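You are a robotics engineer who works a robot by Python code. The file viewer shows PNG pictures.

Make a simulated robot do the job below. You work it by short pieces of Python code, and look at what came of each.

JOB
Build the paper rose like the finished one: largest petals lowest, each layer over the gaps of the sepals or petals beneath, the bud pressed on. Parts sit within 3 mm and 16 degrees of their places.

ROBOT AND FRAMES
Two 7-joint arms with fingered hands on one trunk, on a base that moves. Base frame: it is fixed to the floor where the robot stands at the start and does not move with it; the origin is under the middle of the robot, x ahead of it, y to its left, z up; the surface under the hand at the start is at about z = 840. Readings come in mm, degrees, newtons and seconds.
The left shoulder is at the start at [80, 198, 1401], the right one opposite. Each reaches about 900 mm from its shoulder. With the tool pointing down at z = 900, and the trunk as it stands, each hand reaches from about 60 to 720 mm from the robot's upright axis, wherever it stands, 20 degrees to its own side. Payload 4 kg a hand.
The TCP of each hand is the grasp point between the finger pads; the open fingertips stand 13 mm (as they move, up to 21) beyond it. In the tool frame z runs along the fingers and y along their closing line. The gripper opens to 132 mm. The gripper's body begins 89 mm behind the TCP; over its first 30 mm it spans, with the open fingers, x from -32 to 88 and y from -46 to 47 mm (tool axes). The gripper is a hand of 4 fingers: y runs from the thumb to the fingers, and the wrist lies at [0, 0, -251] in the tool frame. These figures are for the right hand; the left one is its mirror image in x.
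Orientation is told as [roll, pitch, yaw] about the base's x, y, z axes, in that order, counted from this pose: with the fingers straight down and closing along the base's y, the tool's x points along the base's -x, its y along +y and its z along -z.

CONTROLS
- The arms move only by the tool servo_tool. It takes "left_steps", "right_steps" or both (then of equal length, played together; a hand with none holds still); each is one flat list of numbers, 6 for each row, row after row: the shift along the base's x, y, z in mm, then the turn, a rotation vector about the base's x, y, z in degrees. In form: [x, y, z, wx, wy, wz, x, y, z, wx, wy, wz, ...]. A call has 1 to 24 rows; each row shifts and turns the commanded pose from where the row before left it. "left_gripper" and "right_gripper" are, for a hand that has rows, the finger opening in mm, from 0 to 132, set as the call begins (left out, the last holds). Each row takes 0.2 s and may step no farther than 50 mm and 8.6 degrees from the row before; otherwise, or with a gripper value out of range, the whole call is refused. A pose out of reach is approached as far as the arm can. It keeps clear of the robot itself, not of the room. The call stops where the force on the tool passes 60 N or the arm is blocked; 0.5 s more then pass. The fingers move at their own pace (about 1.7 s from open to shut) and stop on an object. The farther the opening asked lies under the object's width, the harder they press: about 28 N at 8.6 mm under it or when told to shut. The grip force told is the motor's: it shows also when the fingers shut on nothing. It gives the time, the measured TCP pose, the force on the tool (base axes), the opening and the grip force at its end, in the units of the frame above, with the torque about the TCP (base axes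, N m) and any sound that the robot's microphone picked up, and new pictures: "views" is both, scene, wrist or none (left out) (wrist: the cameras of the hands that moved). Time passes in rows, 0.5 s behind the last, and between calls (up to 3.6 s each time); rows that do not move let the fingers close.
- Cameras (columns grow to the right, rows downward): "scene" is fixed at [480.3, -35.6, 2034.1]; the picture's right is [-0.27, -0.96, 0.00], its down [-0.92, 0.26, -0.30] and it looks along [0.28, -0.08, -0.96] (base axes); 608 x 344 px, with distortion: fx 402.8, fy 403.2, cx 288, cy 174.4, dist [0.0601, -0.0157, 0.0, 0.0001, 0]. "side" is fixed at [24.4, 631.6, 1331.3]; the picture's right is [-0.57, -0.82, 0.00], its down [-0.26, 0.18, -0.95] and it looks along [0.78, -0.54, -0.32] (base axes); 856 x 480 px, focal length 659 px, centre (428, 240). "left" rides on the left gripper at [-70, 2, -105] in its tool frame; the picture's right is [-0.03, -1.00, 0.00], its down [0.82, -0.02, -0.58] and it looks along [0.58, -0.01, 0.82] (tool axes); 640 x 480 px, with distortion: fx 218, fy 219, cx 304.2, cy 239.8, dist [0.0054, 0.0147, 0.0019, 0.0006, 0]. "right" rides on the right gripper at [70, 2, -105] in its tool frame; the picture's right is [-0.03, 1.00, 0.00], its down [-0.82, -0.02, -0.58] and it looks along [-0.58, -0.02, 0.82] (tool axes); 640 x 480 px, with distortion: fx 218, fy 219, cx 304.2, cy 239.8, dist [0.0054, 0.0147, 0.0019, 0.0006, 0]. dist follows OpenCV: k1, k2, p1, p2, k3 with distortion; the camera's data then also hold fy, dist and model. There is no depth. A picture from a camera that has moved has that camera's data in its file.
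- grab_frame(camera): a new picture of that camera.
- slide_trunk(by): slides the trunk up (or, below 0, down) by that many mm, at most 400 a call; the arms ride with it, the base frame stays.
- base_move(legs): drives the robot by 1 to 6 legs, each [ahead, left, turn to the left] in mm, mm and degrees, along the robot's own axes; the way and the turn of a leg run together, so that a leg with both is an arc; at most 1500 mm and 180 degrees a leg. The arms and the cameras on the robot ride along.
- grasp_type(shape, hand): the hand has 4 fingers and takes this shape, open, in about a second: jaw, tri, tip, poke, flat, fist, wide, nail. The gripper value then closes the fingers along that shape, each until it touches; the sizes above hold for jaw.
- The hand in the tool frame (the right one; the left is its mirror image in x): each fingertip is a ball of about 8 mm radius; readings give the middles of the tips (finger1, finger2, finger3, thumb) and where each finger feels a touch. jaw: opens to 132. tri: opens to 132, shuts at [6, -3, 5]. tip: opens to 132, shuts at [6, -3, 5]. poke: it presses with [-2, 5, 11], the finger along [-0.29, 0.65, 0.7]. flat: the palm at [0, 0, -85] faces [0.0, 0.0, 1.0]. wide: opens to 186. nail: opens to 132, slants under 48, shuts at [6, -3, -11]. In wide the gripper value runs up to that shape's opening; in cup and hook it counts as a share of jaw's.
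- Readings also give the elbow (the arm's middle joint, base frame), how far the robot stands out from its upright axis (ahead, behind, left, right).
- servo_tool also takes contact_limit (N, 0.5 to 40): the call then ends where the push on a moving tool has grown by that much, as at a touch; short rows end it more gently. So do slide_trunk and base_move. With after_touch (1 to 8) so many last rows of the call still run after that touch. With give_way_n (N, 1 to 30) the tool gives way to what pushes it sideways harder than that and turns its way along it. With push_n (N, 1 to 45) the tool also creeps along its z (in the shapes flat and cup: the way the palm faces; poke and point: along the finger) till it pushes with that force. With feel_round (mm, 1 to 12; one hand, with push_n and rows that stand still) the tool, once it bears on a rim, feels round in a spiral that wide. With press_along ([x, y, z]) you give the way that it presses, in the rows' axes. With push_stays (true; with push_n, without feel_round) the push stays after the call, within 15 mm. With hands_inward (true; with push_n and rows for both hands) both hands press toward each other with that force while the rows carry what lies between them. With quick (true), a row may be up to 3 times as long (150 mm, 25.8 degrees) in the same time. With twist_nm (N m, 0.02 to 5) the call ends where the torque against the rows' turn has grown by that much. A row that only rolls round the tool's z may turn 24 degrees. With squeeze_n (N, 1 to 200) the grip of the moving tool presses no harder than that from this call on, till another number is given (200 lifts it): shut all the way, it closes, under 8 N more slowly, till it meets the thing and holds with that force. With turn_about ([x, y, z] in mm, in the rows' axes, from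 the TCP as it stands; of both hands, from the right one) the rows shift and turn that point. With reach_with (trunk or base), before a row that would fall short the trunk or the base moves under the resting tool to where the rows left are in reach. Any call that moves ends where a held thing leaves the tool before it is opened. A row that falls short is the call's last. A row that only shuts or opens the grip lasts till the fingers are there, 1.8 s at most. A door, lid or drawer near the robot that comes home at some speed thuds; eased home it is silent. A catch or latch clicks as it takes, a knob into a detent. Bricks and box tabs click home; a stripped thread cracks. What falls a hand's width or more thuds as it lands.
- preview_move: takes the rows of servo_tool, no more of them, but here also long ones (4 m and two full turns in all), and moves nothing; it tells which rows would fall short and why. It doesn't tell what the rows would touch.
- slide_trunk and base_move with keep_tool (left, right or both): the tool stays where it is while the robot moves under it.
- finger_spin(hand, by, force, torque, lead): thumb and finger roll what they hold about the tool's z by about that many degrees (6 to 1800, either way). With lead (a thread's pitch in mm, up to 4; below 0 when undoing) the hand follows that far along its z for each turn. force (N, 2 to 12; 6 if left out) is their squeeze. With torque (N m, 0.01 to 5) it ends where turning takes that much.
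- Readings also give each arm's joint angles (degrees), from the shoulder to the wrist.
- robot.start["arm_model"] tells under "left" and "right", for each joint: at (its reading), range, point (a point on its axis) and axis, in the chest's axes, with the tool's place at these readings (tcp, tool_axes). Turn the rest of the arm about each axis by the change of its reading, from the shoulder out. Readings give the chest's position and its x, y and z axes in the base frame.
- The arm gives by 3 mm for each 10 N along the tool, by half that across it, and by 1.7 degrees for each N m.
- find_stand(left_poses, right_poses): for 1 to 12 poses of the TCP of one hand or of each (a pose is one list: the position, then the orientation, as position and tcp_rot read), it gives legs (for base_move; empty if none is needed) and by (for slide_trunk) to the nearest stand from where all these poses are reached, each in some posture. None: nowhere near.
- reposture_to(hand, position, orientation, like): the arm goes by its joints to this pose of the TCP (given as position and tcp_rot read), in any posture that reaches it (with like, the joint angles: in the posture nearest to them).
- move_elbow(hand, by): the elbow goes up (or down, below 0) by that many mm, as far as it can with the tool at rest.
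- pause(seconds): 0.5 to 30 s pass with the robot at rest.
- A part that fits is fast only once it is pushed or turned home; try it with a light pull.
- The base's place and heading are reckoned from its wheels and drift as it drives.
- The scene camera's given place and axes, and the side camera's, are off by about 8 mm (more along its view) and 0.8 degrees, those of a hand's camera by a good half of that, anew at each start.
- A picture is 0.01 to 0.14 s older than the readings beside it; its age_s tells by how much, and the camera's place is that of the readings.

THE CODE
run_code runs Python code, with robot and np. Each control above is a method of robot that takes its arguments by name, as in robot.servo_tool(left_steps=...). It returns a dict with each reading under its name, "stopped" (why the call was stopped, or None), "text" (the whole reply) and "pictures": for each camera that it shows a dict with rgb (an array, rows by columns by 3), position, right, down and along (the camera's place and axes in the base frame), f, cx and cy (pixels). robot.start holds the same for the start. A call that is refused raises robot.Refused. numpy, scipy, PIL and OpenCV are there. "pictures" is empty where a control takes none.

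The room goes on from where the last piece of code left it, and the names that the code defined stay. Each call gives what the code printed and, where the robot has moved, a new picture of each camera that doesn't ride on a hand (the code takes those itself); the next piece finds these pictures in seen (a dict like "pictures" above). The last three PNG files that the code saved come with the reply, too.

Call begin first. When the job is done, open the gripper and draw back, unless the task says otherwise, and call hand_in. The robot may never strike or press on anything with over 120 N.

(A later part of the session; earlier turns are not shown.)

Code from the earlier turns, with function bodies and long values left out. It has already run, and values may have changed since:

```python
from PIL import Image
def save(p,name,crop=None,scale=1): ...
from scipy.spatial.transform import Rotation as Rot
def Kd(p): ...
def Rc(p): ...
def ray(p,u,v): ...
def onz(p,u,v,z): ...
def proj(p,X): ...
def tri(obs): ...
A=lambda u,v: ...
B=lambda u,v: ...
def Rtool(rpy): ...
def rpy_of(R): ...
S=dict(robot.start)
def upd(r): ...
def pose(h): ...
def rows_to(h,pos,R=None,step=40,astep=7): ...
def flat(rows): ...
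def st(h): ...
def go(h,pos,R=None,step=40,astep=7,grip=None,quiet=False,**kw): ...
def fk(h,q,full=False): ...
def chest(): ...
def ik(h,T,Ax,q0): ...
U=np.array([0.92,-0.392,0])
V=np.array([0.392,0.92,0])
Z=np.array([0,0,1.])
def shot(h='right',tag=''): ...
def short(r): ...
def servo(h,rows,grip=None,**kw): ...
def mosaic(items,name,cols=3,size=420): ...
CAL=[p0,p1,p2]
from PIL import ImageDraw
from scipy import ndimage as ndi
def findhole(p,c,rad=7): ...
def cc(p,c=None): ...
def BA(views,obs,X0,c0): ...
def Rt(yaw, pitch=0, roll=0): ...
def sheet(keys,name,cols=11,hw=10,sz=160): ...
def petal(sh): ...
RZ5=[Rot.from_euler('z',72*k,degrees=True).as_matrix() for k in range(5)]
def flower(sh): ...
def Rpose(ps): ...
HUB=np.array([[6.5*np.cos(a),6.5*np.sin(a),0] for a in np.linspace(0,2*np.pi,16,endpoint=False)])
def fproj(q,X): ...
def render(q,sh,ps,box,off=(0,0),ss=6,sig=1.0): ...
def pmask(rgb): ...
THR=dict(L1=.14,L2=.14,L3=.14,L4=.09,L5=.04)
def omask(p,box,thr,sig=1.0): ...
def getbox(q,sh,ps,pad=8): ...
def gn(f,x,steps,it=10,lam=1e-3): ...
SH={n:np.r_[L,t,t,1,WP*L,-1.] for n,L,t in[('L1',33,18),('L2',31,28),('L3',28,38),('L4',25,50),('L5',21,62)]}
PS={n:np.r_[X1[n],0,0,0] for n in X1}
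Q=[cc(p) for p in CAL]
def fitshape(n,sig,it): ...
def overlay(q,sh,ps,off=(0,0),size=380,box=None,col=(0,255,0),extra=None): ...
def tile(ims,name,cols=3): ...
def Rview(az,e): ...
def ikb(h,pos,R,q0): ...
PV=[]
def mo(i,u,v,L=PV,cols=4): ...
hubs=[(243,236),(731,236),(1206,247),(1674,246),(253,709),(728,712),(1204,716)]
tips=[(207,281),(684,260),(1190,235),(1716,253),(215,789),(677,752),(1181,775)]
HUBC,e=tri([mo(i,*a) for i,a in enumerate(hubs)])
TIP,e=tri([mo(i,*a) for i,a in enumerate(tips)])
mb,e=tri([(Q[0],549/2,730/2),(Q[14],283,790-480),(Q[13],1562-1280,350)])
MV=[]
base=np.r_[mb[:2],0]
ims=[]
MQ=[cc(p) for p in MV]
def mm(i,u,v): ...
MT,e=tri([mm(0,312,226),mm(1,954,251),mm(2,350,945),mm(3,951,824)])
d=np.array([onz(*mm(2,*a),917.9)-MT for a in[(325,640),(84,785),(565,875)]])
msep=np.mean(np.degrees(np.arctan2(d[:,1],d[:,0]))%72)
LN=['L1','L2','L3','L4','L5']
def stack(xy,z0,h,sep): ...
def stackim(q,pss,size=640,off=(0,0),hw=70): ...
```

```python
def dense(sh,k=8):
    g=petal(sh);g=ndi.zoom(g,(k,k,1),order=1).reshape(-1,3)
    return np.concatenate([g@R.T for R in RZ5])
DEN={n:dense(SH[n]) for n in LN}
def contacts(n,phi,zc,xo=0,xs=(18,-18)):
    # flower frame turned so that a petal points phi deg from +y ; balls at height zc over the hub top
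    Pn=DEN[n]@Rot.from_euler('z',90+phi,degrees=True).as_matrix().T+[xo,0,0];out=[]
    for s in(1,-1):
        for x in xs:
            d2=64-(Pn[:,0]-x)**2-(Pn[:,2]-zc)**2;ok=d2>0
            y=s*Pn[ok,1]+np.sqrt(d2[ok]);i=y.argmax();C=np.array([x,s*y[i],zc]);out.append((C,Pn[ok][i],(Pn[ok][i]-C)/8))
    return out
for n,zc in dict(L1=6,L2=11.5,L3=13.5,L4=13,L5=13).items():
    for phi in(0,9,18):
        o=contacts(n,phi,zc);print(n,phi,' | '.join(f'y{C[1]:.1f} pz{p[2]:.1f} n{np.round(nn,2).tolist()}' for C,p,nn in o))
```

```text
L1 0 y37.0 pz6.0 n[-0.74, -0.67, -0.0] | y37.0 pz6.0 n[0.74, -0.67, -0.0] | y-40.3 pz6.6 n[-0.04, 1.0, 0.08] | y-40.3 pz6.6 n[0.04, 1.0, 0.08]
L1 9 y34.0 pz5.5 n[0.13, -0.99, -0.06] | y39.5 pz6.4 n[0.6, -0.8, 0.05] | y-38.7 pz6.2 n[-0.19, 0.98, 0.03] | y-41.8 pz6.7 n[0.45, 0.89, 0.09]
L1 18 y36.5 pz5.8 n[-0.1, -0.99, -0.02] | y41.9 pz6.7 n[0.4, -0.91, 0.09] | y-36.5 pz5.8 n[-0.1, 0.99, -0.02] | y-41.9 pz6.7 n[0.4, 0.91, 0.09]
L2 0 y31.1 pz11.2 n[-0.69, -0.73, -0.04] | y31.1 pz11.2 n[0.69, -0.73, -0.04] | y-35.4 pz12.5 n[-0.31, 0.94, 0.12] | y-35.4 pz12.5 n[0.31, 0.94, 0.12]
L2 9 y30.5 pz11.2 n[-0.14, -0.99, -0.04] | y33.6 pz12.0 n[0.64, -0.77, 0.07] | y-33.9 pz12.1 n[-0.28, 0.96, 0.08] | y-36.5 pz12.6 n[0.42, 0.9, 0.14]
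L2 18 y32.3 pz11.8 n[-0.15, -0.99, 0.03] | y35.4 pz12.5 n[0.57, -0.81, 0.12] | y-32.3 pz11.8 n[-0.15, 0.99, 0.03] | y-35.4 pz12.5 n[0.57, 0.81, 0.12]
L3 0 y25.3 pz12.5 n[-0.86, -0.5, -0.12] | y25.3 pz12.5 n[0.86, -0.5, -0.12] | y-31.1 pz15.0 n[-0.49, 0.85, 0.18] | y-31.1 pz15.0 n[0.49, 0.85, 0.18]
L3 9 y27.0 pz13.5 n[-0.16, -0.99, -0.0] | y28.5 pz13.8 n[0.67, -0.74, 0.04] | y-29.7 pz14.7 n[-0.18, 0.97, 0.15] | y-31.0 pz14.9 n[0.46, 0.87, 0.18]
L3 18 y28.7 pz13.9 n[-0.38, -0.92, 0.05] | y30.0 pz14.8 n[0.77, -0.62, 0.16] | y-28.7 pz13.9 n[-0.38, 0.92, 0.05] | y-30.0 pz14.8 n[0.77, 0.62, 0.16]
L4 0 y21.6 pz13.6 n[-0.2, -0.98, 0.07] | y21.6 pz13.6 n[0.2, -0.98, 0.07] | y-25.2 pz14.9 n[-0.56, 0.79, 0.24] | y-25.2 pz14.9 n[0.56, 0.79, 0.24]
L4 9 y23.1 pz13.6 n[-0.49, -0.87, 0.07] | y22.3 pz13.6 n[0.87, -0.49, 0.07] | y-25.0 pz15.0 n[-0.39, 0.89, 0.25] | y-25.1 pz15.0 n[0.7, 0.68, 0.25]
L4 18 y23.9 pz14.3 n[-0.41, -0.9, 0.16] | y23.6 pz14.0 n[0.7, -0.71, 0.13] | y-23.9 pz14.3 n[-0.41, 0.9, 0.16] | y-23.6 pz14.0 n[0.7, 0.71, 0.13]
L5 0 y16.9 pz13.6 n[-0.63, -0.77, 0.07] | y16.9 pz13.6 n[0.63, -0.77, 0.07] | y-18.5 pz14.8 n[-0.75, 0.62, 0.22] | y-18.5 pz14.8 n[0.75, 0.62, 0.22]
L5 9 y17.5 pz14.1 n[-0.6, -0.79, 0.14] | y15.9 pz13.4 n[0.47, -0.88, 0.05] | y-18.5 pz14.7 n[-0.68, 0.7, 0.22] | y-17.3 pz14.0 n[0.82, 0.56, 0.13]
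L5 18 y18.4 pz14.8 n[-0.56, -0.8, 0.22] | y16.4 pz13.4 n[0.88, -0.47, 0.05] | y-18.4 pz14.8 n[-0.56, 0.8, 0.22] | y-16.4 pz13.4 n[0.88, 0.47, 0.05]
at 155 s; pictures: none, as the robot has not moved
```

```python
def mount(ps):
    t=np.mean([p['R'].T@(cc(p)['position']-p['tcp']) for p in ps],0)
    return t,Rot.from_matrix([p['R'].T@Rc(cc(p)) for p in ps]).mean().as_matrix()
MNT=mount(CAL);print(MNT[0],np.std([p['R'].T@(cc(p)['position']-p['tcp']) for p in CAL],0))
E={'p':pose('right')[0],'R':pose('right')[1],'n':1}
RES=[]
def blend():
    pm,Rm=pose('right');E['n']=min(E['n']+1,6);a=1/E['n']
    dp=pm-E['p'];dw=Rot.from_matrix(Rm@E['R'].T).as_rotvec(degrees=True);RES.append(np.r_[dp,dw])
    if np.linalg.norm(dp)>4 or np.linalg.norm(dw)>1.5: print('pose jump',dp,dw);a=1;E['n']=1
    E['p']=E['p']+a*dp;E['R']=Rot.from_rotvec(a*dw,degrees=True).as_matrix()@E['R']
def rs(rows,grip=None,**kw):
    r=servo('right',rows,grip,**kw)
    if r['stopped'] or 'push_n' in kw:
        E['p'],E['R']=pose('right');E['n']=1;return r
    for w in rows:
        E['p']=E['p']+w[:3];E['R']=Rot.from_rotvec(w[3:],degrees=True).as_matrix()@E['R']
    if np.abs(rows).max()>0: blend()
    return r
def mv(pos,R=None,step=25,astep=6,grip=None,settle=1,quiet=False,**kw):
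    R=E['R'] if R is None else R
    d=np.array(pos,float)-E['p'];w=Rot.from_matrix(R@E['R'].T).as_rotvec(degrees=True)
    n=int(max(1,np.ceil(np.linalg.norm(d)/step),np.ceil(np.linalg.norm(w)/astep)))
    rows=[list(d/n)+list(w/n)]*n+[[0]*6]*settle
    for i in range(0,len(rows),24):
        r=rs(rows[i:i+24],grip,**kw)
        if r['stopped']: break
    if not quiet or r['stopped']: print('est',E['p'],rpy_of(E['R']),'|',st('right'))
    return r
def rel(d,**kw): return mv(E['p']+np.array(d,float),**kw)
def camat(p,tcp,R):
    q=dict(p);q['position']=tcp+R@MNT[0];q['right'],q['down'],q['along']=(R@MNT[1]).T;q['h']='done';q['tcp']=tcp.copy();q['R']=R.copy();return q
def look(): return camat(shot('right'),E['p'],E['R'])
def fitpose(n,qs,ps0,sigs=(2,1),ign=None,free=(0,1,2,3,4,5),thr=None):
    ps=np.array(ps0,float);free=list(free)
    for sig in sigs:
        B=[getbox(q,SH[n],ps,12) for q in qs];M=[omask(q,b,thr or THR[n],sig) for q,b in zip(qs,B)]
        Wt=[1. if ign is None else ign(q,b) for q,b in zip(qs,B)]
        def f(x):
            p_=ps.copy();p_[free]=x
            return np.concatenate([((render(q,SH[n],p_,b,(0,0),4,sig)-m)*w).ravel() for q,b,m,w in zip(qs,B,M,Wt)])
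        x,r=gn(f,ps[free],np.array([.3,.3,.3,1,1,1])[free],12);ps[free]=x
    return ps,r@r
GY=dict(L1=(37.0,40.3,6.3),L2=(31.1,35.4,11.9),L3=(25.3,31.1,13.8),L4=(21.6,25.2,14.2),L5=(16.9,18.5,14.2))
def grasp_pose(n,ps,yaw0):
    # nearest tool yaw with a petal along +y (s=1) or -y (s=-1)
    k=round((yaw0+90-ps[5])/36);yaw=ps[5]+36*k-90;s=1 if k%2==0 else -1
    R=Rot.from_rotvec([ps[3],ps[4],0],degrees=True).as_matrix()@Rt(yaw);a,b,zc=GY[n]
    return ps[:3]+R@np.array([0,s*(a-b)/2,-(zc+5)]),R,s,yaw,a+b-16
ps=PS['L1'].copy();ps[3:5]=0
G,RG,sgn,yaw,wc=grasp_pose('L1',ps,-7);print(G,yaw,sgn,wc)
mv([790,-230,950],RG,grip=82)
qs=[]
for dz in(60,45,30):
    mv(G+[0,0,dz],RG);qs.append(look())
for q in qs: print(fitpose('L1',[q],ps))
print(np.array(RES))
tile([overlay(q,SH['L1'],ps,size=500) for q in qs],'a.png');save(qs[-1],'b.png',None,2)
```

```text
[  61.5    4.1 -102.5] [1.  0.7 1. ]
[ 811.5 -222.3  871.9] -7.021024638433417 -1 61.3
est [ 789.2 -230.1  950. ] [ 0.1  0.1 -7. ] | right pos [ 788.4 -230.2  949.9] rot [ 0.3  0.2 -7. ] F [ 0.1 -0.5  0.5] w 83.3 gf 5.1 stop None
est [ 811.5 -222.2  931.9] [ 0.1  0.1 -7. ] | right pos [ 811.7 -221.9  932. ] rot [ 0.3  0.2 -7. ] F [-0.1  0.   0.1] w 82.0 gf 0.1 stop None
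est [ 811.7 -222.4  916.8] [ 0.1  0.1 -7. ] | right pos [ 812.5 -222.5  916.7] rot [ 0.3  0.4 -7. ] F [ 0.3 -0.4 -0.3] w 82.0 gf 0.0 stop None
est [ 811.6 -222.4  901.7] [-0.1 -0.  -7. ] | right pos [ 811.9 -222.5  901.1] rot [-0.3  0.  -7. ] F [ 0.1  0.4 -0.3] w 82.0 gf 0.1 stop None
(array([ 812.3, -224.3,  860. ,   -0.5,   -0.4,   46.7]), np.float32(25.210026))
(array([ 811.8, -224.3,  860.3,   -0.3,   -0.7,   46.8]), np.float32(29.696234))
(array([ 811.2, -223.7,  860.8,    0.3,   -0.1,   46.8]), np.float32(44.913002))
[[-1.6 -0.2 -0.1  0.3  0.2  0. ]
 [ 0.2  0.4  0.1  0.3  0.2  0. ]
 [ 1.  -0.2 -0.2  0.3  0.4  0. ]
 [ 0.4 -0.2 -0.8 -0.3  0.   0. ]]
at 158 s; pictures: scene, side, a.png, b.png
```

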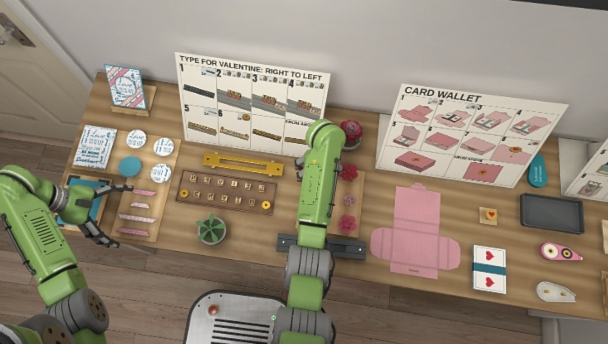

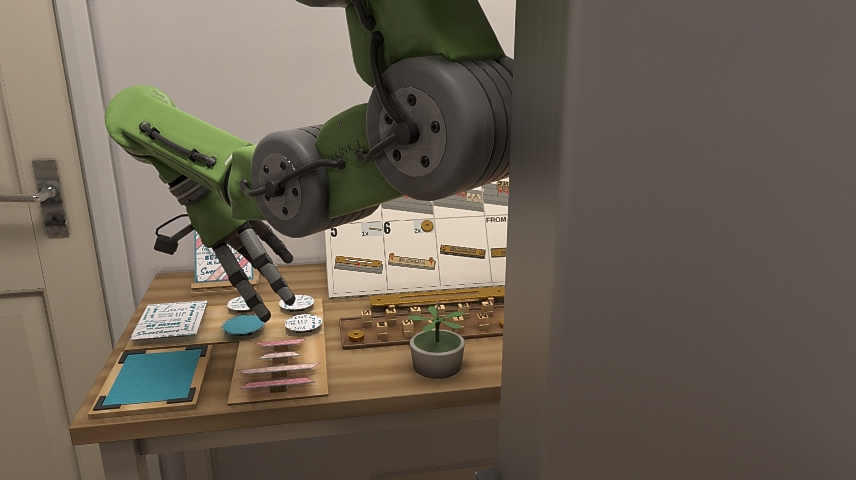

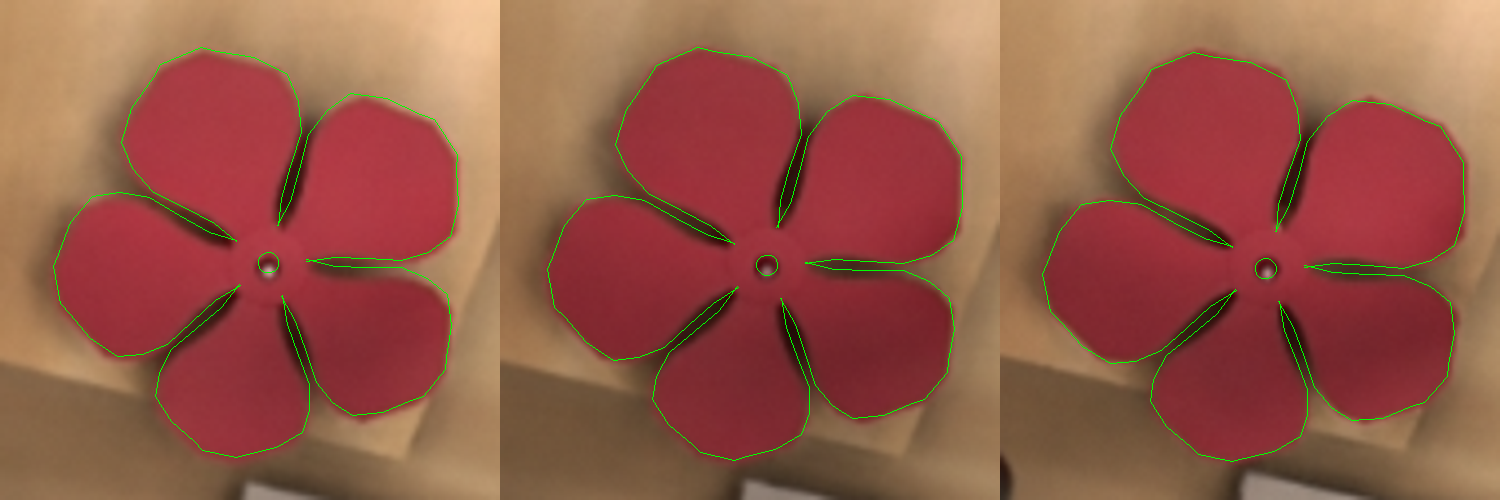

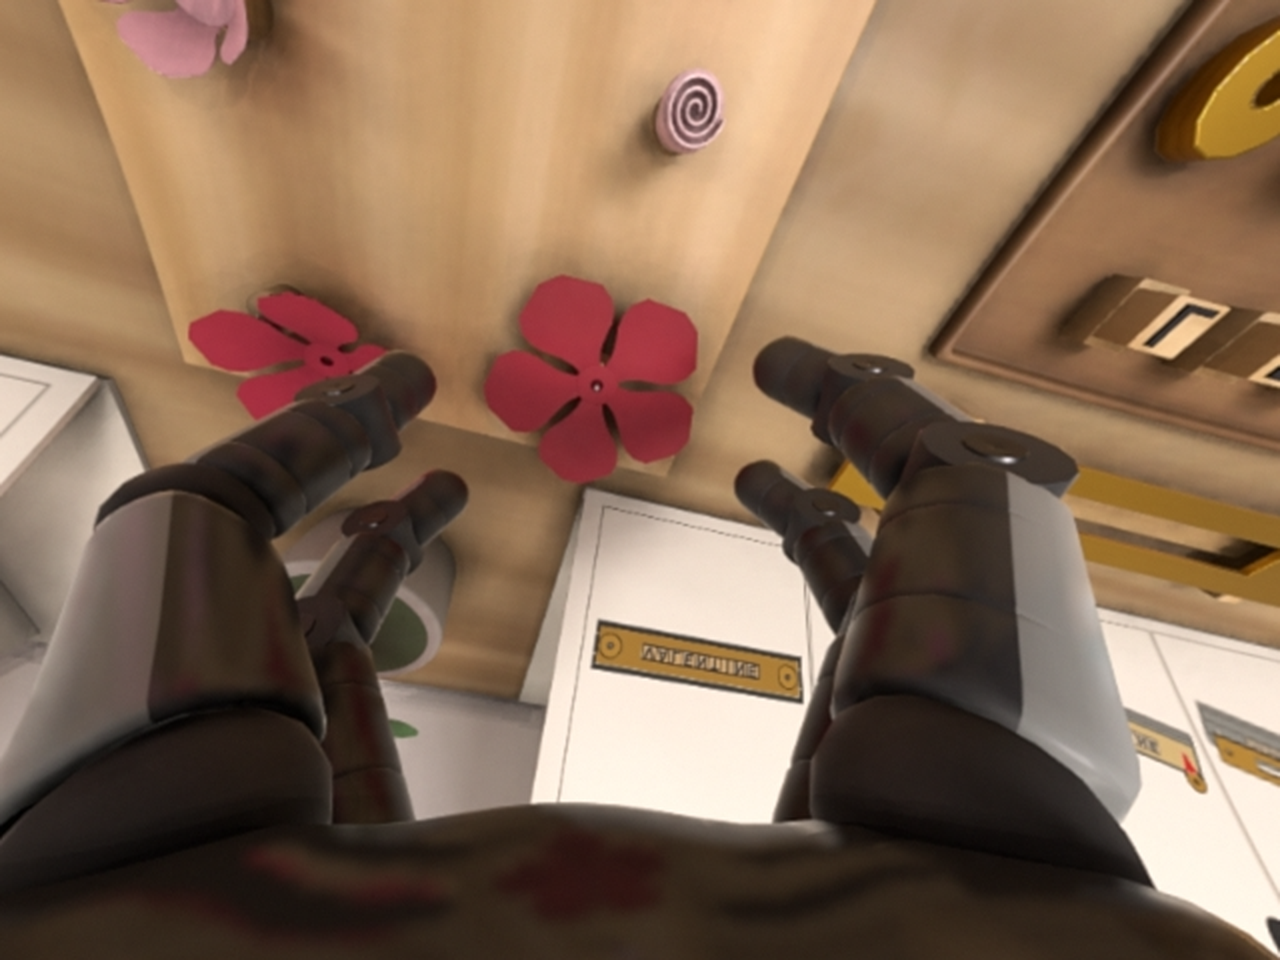

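```python
def balls(im,q,box=None,scale=2):
    D=ImageDraw.Draw(im)
    for t in S['right_fingertips']:
        C=q['tcp']+q['R']@np.array(t);d=C-q['position'];d/=np.linalg.norm(d);a=np.cross(d,Z);a/=np.linalg.norm(a);b=np.cross(d,a)
        D.line([tuple((fproj(q,C+8*(a*np.cos(th)+b*np.sin(th)))+.5-box[:2])*scale) for th in np.linspace(0,6.283,24)],fill=(0,255,255))
def view(q,n=None,ps=None,box=(190,140,420,320),scale=4,pin=False,bl=True):
    box=np.array(box);im=Image.fromarray(q['rgb']).crop(tuple(box));im=im.resize((im.width*scale,im.height*scale),Image.BICUBIC);D=ImageDraw.Draw(im)
    T=lambda X:(fproj(q,np.array(X))+.5-box[:2])*scale
    if n:
        for g in T(flower(SH[n])@Rpose(ps).T+ps[:3]): D.line([tuple(a) for a in np.r_[g[2:,0],g[:1:-1,-1]]],fill=(0,255,0))
        D.line([tuple(a) for a in T(np.r_[HUB,HUB[:1]]*(3.2/6.5)@Rpose(ps).T+ps[:3])],fill=(0,255,0))
    if pin:
        for X in(TIP,HUBC):
            a=T(X);D.line([a[0]-16,a[1],a[0]-8,a[1]],fill=(0,255,255));D.line([a[0]+8,a[1],a[0]+16,a[1]],fill=(0,255,255));D.line([a[0],a[1]+8,a[0],a[1]+16],fill=(0,255,255))
    if bl: balls(im,q,box,scale)
    return im
def intool(ps):
    Rl=E['R'].T@Rpose(ps);return E['R'].T@(ps[:3]-E['p']),Rl
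mv(G+[0,0,14],RG,grip=76,step=8);q=look();ps1,_=fitpose('L1',[q],ps);print(ps1)
ps1[3:5]=0;G,RG,sgn,yaw,wc=grasp_pose('L1',(ps1+ps)/2,-7)
mv(G,RG,step=4);q=look();ps1,e=fitpose('L1',[q],ps);print(ps1,e,intool(ps1)[0],S['right_fingertips'])
view(q,'L1',ps1).save('a.png')
```

```text
est [ 811.4 -222.3  885.8] [-0. -0. -7.] | right pos [ 811.3 -222.   885.7] rot [-0.3  0.  -7. ] F [0.2 0.1 0.6] w 75.4 gf 0.1 stop None
[ 811.1 -224.   860.8    0.8   -0.2   46.9]
est [ 811.3 -222.1  872. ] [-0. -0. -7.] | right pos [ 810.9 -220.8  872.1] rot [-0.3  0.  -7. ] F [-0.3 -0.1  0.2] w 75.7 gf 0.0 stop None
[ 810.9 -223.8  861.3    0.7   -0.1   47. ] 82.96338 [ 0.2 -1.7 10.7] [[18.6, 45.0, 6.2], [-18.3, 45.0, 5.3], [-17.8, -45.9, 6.1], [18.0, -46.3, 5.4]]
at 160 s; pictures: scene, side, a.png
```

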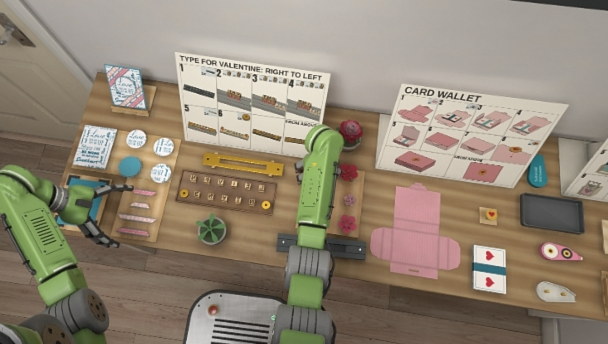

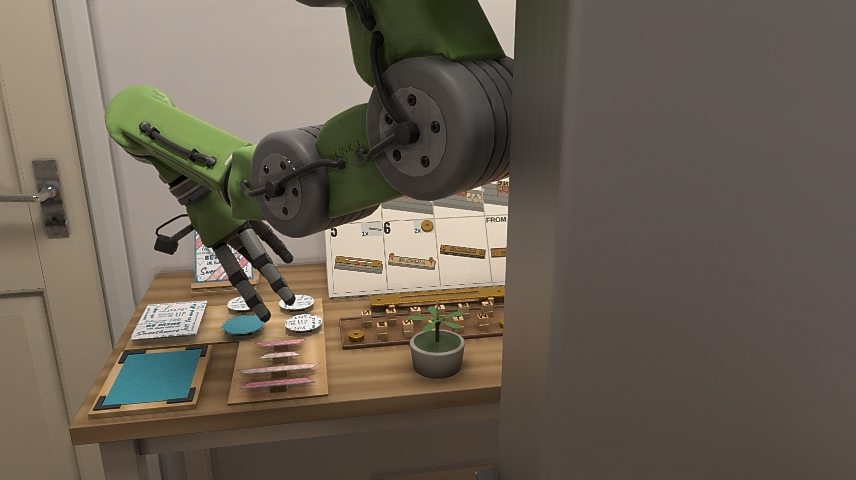

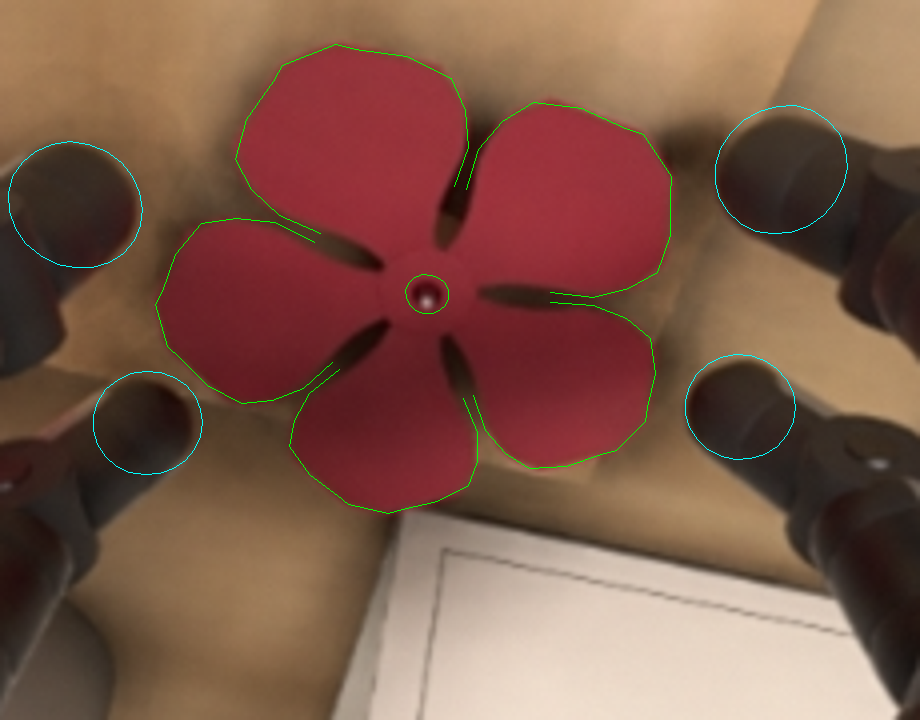

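```python
r=rs([[0]*6]*2,grip=65,squeeze_n=3);print(st('right'))
r=rs([[0]*6]*8,grip=52,squeeze_n=3);print(r['text'][r['text'].find('right_position'):])
q=look();ps1,e=fitpose('L1',[q],ps1);print(ps1,e,intool(ps1)[0])
view(q,'L1',ps1).save('a.png')
```

```text
right pos [ 811.  -220.8  872.4] rot [-0.3 -0.1 -7. ] F [0.3 0.5 0.4] w 64.0 gf 0.1 stop None
right_touch: [[18.5, 29.6, 4.5], [-18.7, 30.0, 4.6], [-13.6, -29.4, 9.4], [14.3, -31.6, 9.2]]
right_position: [811.1, -220.6, 871.6]
right_tcp_rot: [-0.2, -0.1, -7.0]
right_ft_force: [1.8, 3.7, 0.6]
right_mean force: [0.3, 2.08, 0.82]
right_moment: [0.01, -0.02, -0.01]
right_grip_width: 55.2
right_grip_force: 2.5
right_shape: jaw
right_fingertips: [[17.5, 36.2, 4.5], [-17.9, 36.2, 4.8], [-18.2, -33.8, 5.1], [18.0, -36.1, 5.3]]
right_touch: [[18.5, 29.6, 4.5], [-18.7, 30.0, 4.6], [-13.6, -29.4, 9.4], [14.3, -31.6, 9.2]]
right_joint angles: [2.0, 26.1, 9.8, 59.1, 140.9, 116.4, 33.1]
right_elbow: [530.2, -91.0, 1135.2]
right joints allow a turn about the tool's z of: [140.0, -210.0]
trunk travel left (down, up): [-810.0, 30.0]
robot x, y, heading: [353.6, 209.8, -22.7]
stands out: [651.0, 275.0, 485.0, 291.0]
chest position: [355.8, 207.8, 1400.2]
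chest axes: [[0.9204, -0.391, -0.002], [0.391, 0.9204, -0.0008], [0.0021, 0.0, 1.0]]
stops so far: 1
[ 810.2 -225.4  861.2    3.9    0.2   47.4] 143.42534 [ 0.7 -3.4 10.8]
at 163 s; pictures: scene, side, a.png
```

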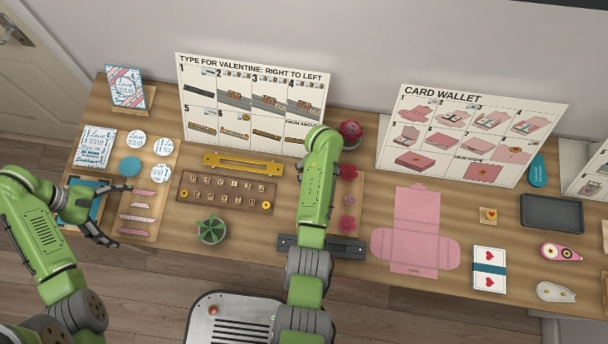

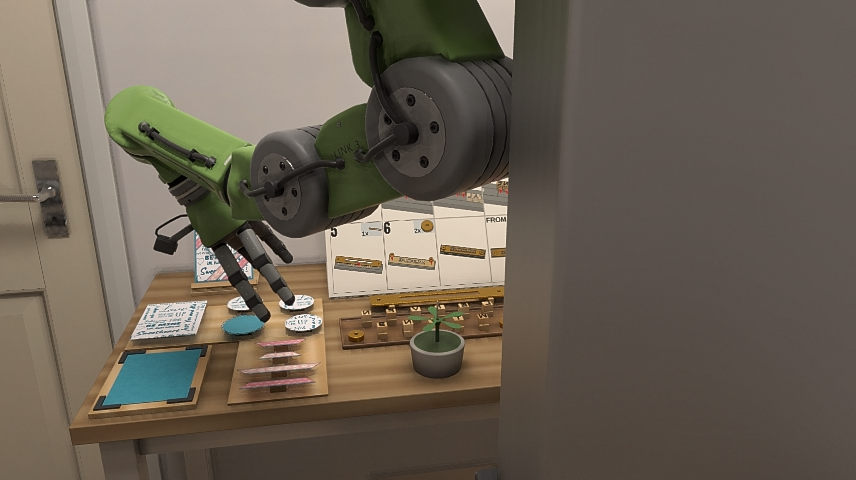

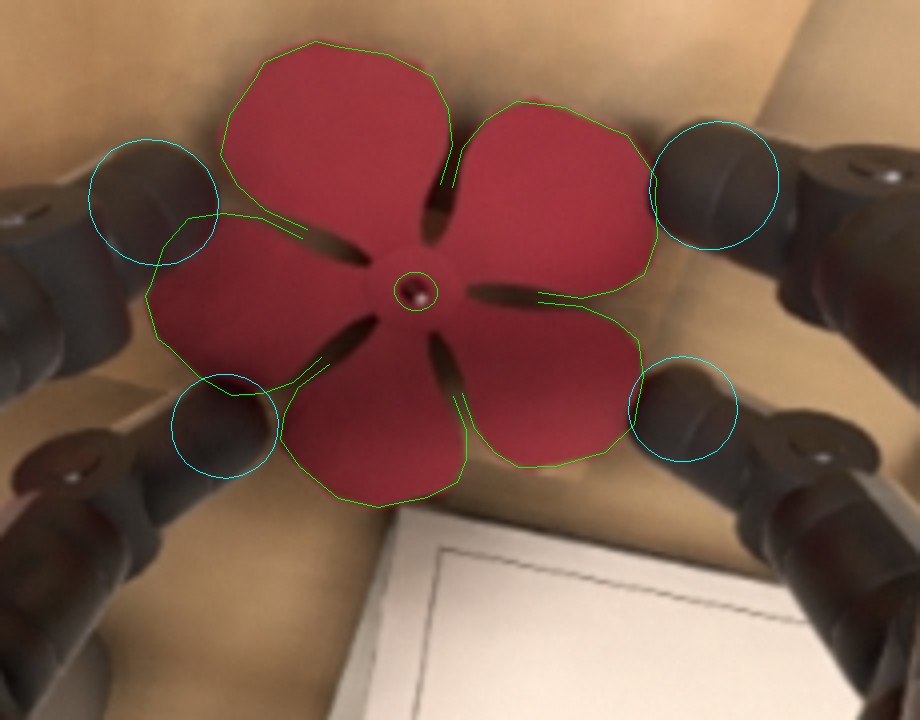

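```python
def touch(): 
    t=S['text'];return [l for l in t.split('\n') if l.startswith('right_touch')][:1]
def short(r):
    L=[l for l in r['text'].split('\n') if ('out of reach' in l or 'stopped' in l or 'sound' in l or 'heard' in l or 'left the' in l)]
    if L: print(' | '.join(L))
rs([[0]*6]*3,grip=66)
mv(E['p']+RG@np.array([0,1.9,0.5]),RG)
q=look();ps1,e=fitpose('L1',[q],ps1);print(ps1,e,intool(ps1)[0])
r=rs([[0]*6]*8,grip=50,squeeze_n=3);print(st('right'),S['right_mean force'],touch(),S['right_fingertips'])
q=look();ps1,e=fitpose('L1',[q],ps1);print(ps1,e,intool(ps1)[0])
view(q,'L1',ps1).save('a.png')
```

```text
est [ 811.6 -220.   871.6] [ 0.  0. -7.] | right pos [ 811.8 -218.8  872.2] rot [ 0.1  0.  -7. ] F [ 0.2 -0.5 -0.8] w 65.1 gf 0.2 stop None
[ 810.7 -224.7  861.2    0.1    0.2   47.2] 116.29808 [ 0.3 -4.8 10.4]
stopped in row 5 (right hand): the held thing left the tool; the commanded pose is now the measured one
right pos [ 811.7 -218.7  872.2] rot [ 0.1  0.  -7. ] F [-0.1 -0.2 -0.6] w 51.4 gf 0.0 stop stopped in row 5 (right hand): the held thing left the tool; the commanded pose is now the measured one [0.05, -0.24, 0.18] [] [[18.4, 31.6, 4.6], [-18.0, 32.1, 5.3], [-17.8, -34.0, 4.7], [19.2, -32.5, 4.4]]
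[ 811.5 -222.3  862.2   13.4   -0.3   45.1] 264.3806 [-0.2 -3.7 10. ]
at 167 s; pictures: scene, side, a.png
```

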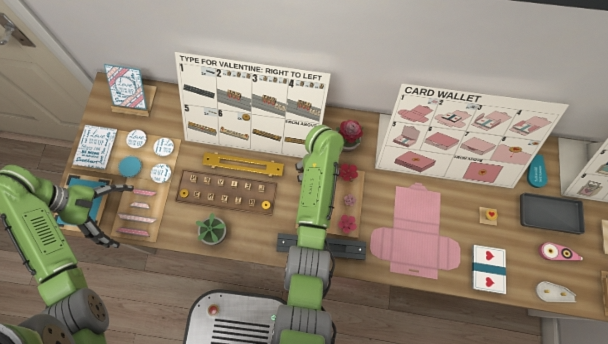

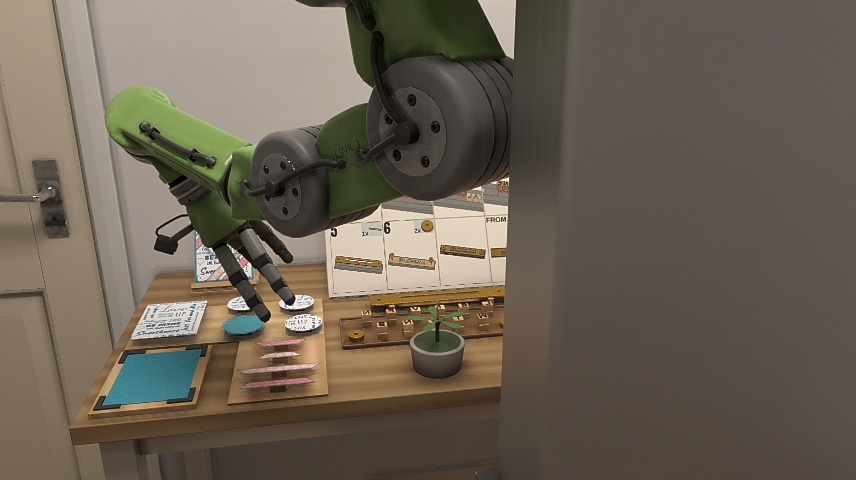

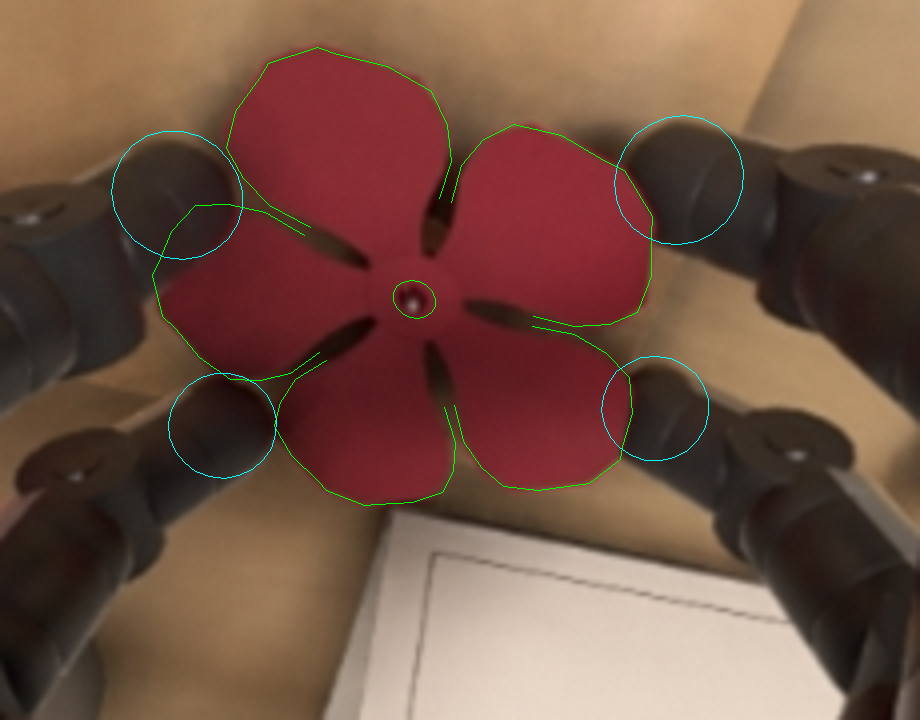

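```python
def toolpt(q,u,v,x):
    o,w=ray(q,u,v);o=q['R'].T@(o-q['tcp']);w=q['R'].T@w;return o+w*(x-o[0])/w[0]
for (u,v),x in[((797,455),-10),((73,473),-10),((868,175),26),((28,218),26)]: print(toolpt(q,u/4+190,v/4+140,x))
for w in(56,62,70): rs([[0]*6]*3,grip=w)
q=look();ps1,e=fitpose('L1',[q],ps);print(ps1,e,intool(ps1)[0],st('right'))
view(q,'L1',ps1).save('a.png')
```

```text
[-10.   45.3 -16.9]
[-10.  -47.6 -15.3]
[ 26.   46.4 -15.3]
[ 26.  -40.8 -17.7]
[ 810.9 -221.7  861.5    0.2   -0.    46.1] 92.209274 [ 0.4 -3.1 10.7] right pos [ 811.8 -218.8  872.2] rot [ 0.1  0.  -7. ] F [ 0.   0.1 -0.1] w 69.1 gf 0.0 stop None
at 170 s; pictures: scene, side, a.png
```

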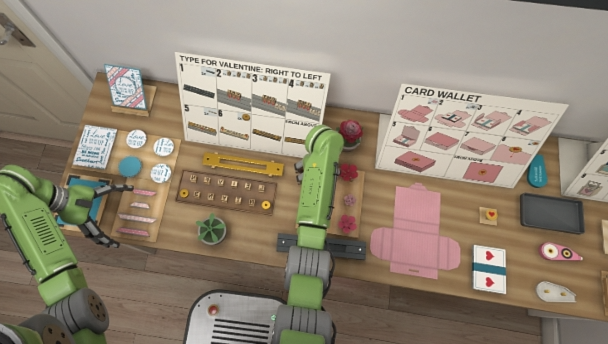

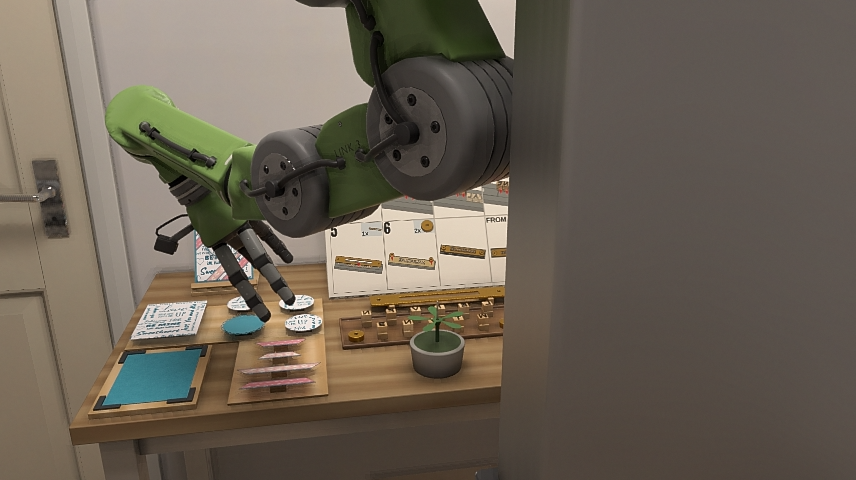

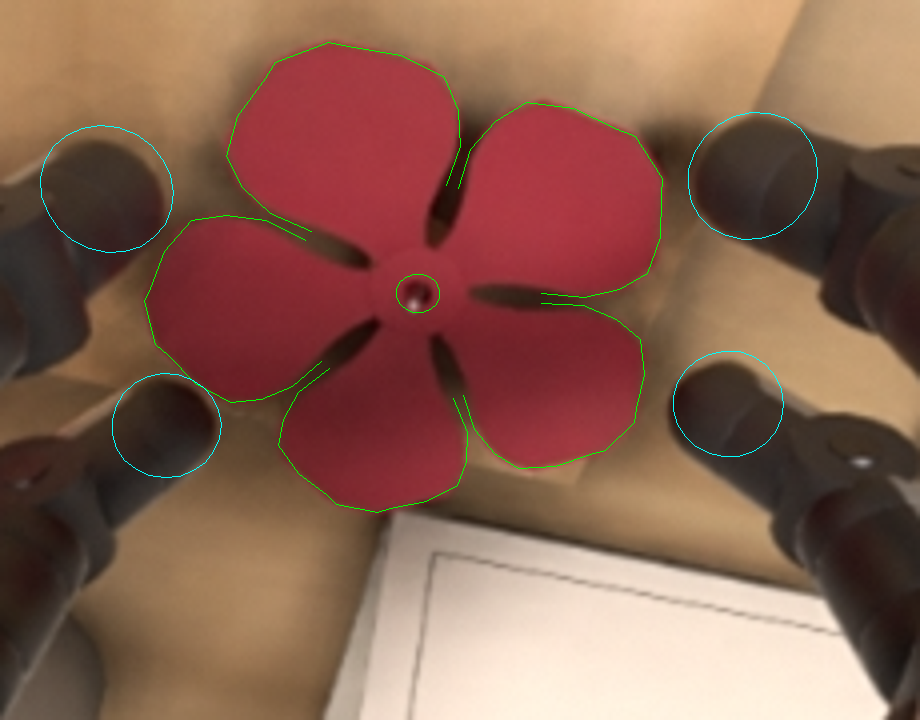

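```python
rel([0,0,-7],step=3)
ims=[]
for w in(61,57,54,51):
    r=rs([[0]*6]*4,grip=w,squeeze_n=3);q=look();ps1,e=fitpose('L1',[q],ps1)
    print(w,S['right_grip_width'],S['right_grip_force'],S['right_mean force'],touch(),ps1,intool(ps1)[0])
    ims.append(view(q,'L1',ps1,scale=3))
    if S['right_grip_force']>1.5 or abs(ps1[3:5]).max()>5: break
tile(ims,'a.png',2)
```

```text
est [ 811.5 -219.3  864.8] [ 0.1  0.  -7. ] | right pos [ 811.2 -219.9  864.4] rot [ 0.1  0.1 -7. ] F [-0.3  0.2 -0.4] w 69.1 gf 0.1 stop None
61 60.5 0.1 [0.05, 0.17, -0.04] [] [ 809.9 -222.5  861.9    0.1    0.7   46.2] [ 1.1 -3.4  2.9]
57 56.3 0.0 [0.22, 0.13, 0.14] [] [ 810.  -222.8  861.9    0.4    1.    47.1] [ 1.  -3.6  2.9]
54 54.1 0.1 [-0.11, -0.13, -0.06] [] [ 810.6 -222.7  863.3   -0.3   -1.3   48.9] [ 0.4 -3.5  1.5]
stopped in row 4 (right hand): the held thing left the tool; the commanded pose is now the measured one
51 51.4 0.0 [0.07, -0.04, 0.13] [] [ 810.  -220.6  867.4   -1.1   -4.4   53.2] [ 1.  -1.1 -3. ]
at 176 s; pictures: scene, side, a.png
```

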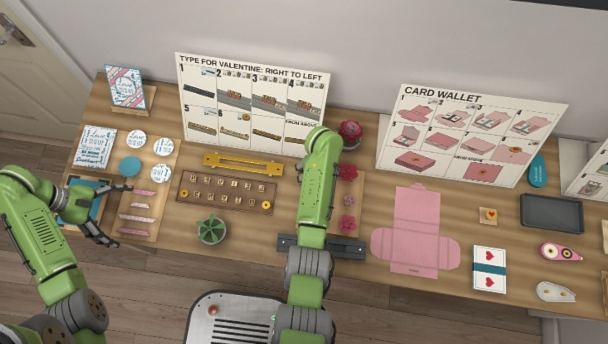

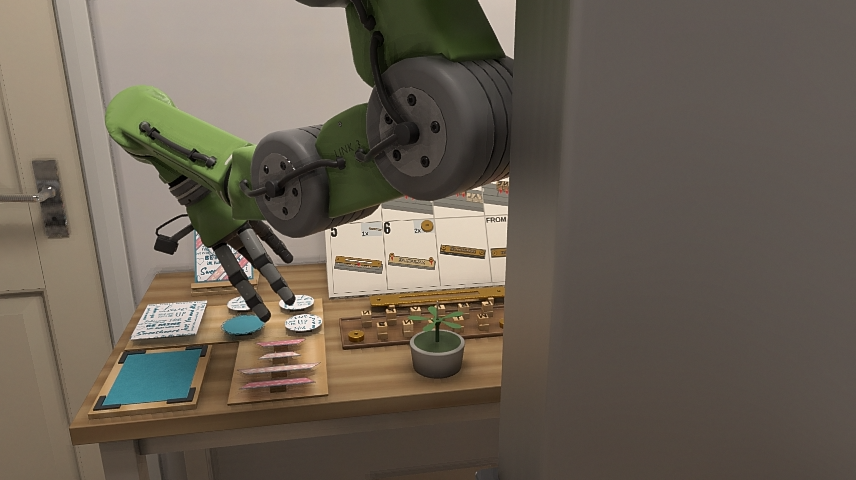

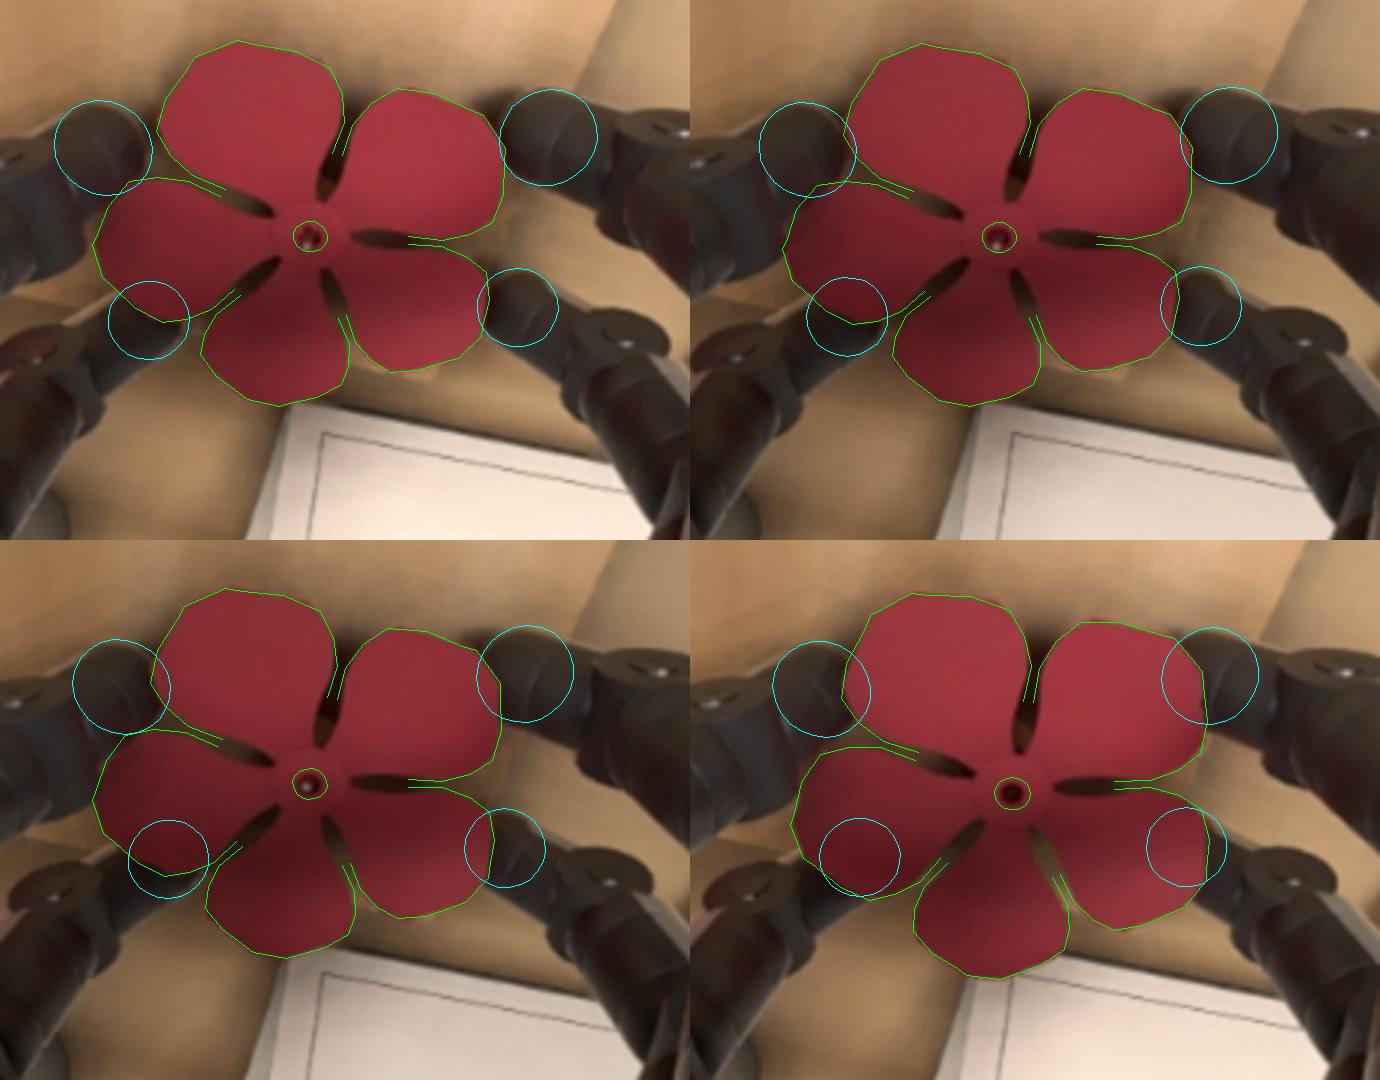

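```python
Rv,dv=Rview(-113,46)
LP=np.r_[(HUBC-dv*100)[:2],914]
rows=rows_to('left',LP+Z*40,Rv);print(robot.preview_move(left_steps=flat(rows+[[0,0,-40,0,0,0]]))['text'])
go('left',LP+Z*40,Rv,step=20,astep=4)
go('left',LP,Rv,step=10,contact_limit=3)
pl=shot('left');save(pl,'b.png',None,2)
q=look();ps1,e=fitpose('L1',[q],ps1);print(ps1,intool(ps1)[0],st('right'))
view(q,'L1',ps1).save('a.png')
```

```text
every row is in reach
left fingertips at the last pose, as now bent (base frame): [[705.0, 251.0, 898.0], [695.0, 228.0, 924.0], [831.0, 170.0, 924.0], [841.0, 194.0, 899.0]]
left pos [770.  214.4 955.6] rot [-0.2 44.  66.6] F [-0.6 -0.9  1. ] w 131.9 gf 0.0 stop None
left pos [768.8 213.4 914.8] rot [ 0.1 44.2 67.3] F [-1.4  0.7  0.3] w 131.9 gf 0.2 stop None
[ 809.6 -220.4  867.    -1.7   -5.3   55.4] [ 1.4 -0.9 -2.6] right pos [ 810.9 -219.9  864.1] rot [ 0.1  0.1 -7. ] F [0.1 0.1 0. ] w 51.7 gf 0.0 stop None
at 180 s; pictures: scene, side, b.png, a.png
```

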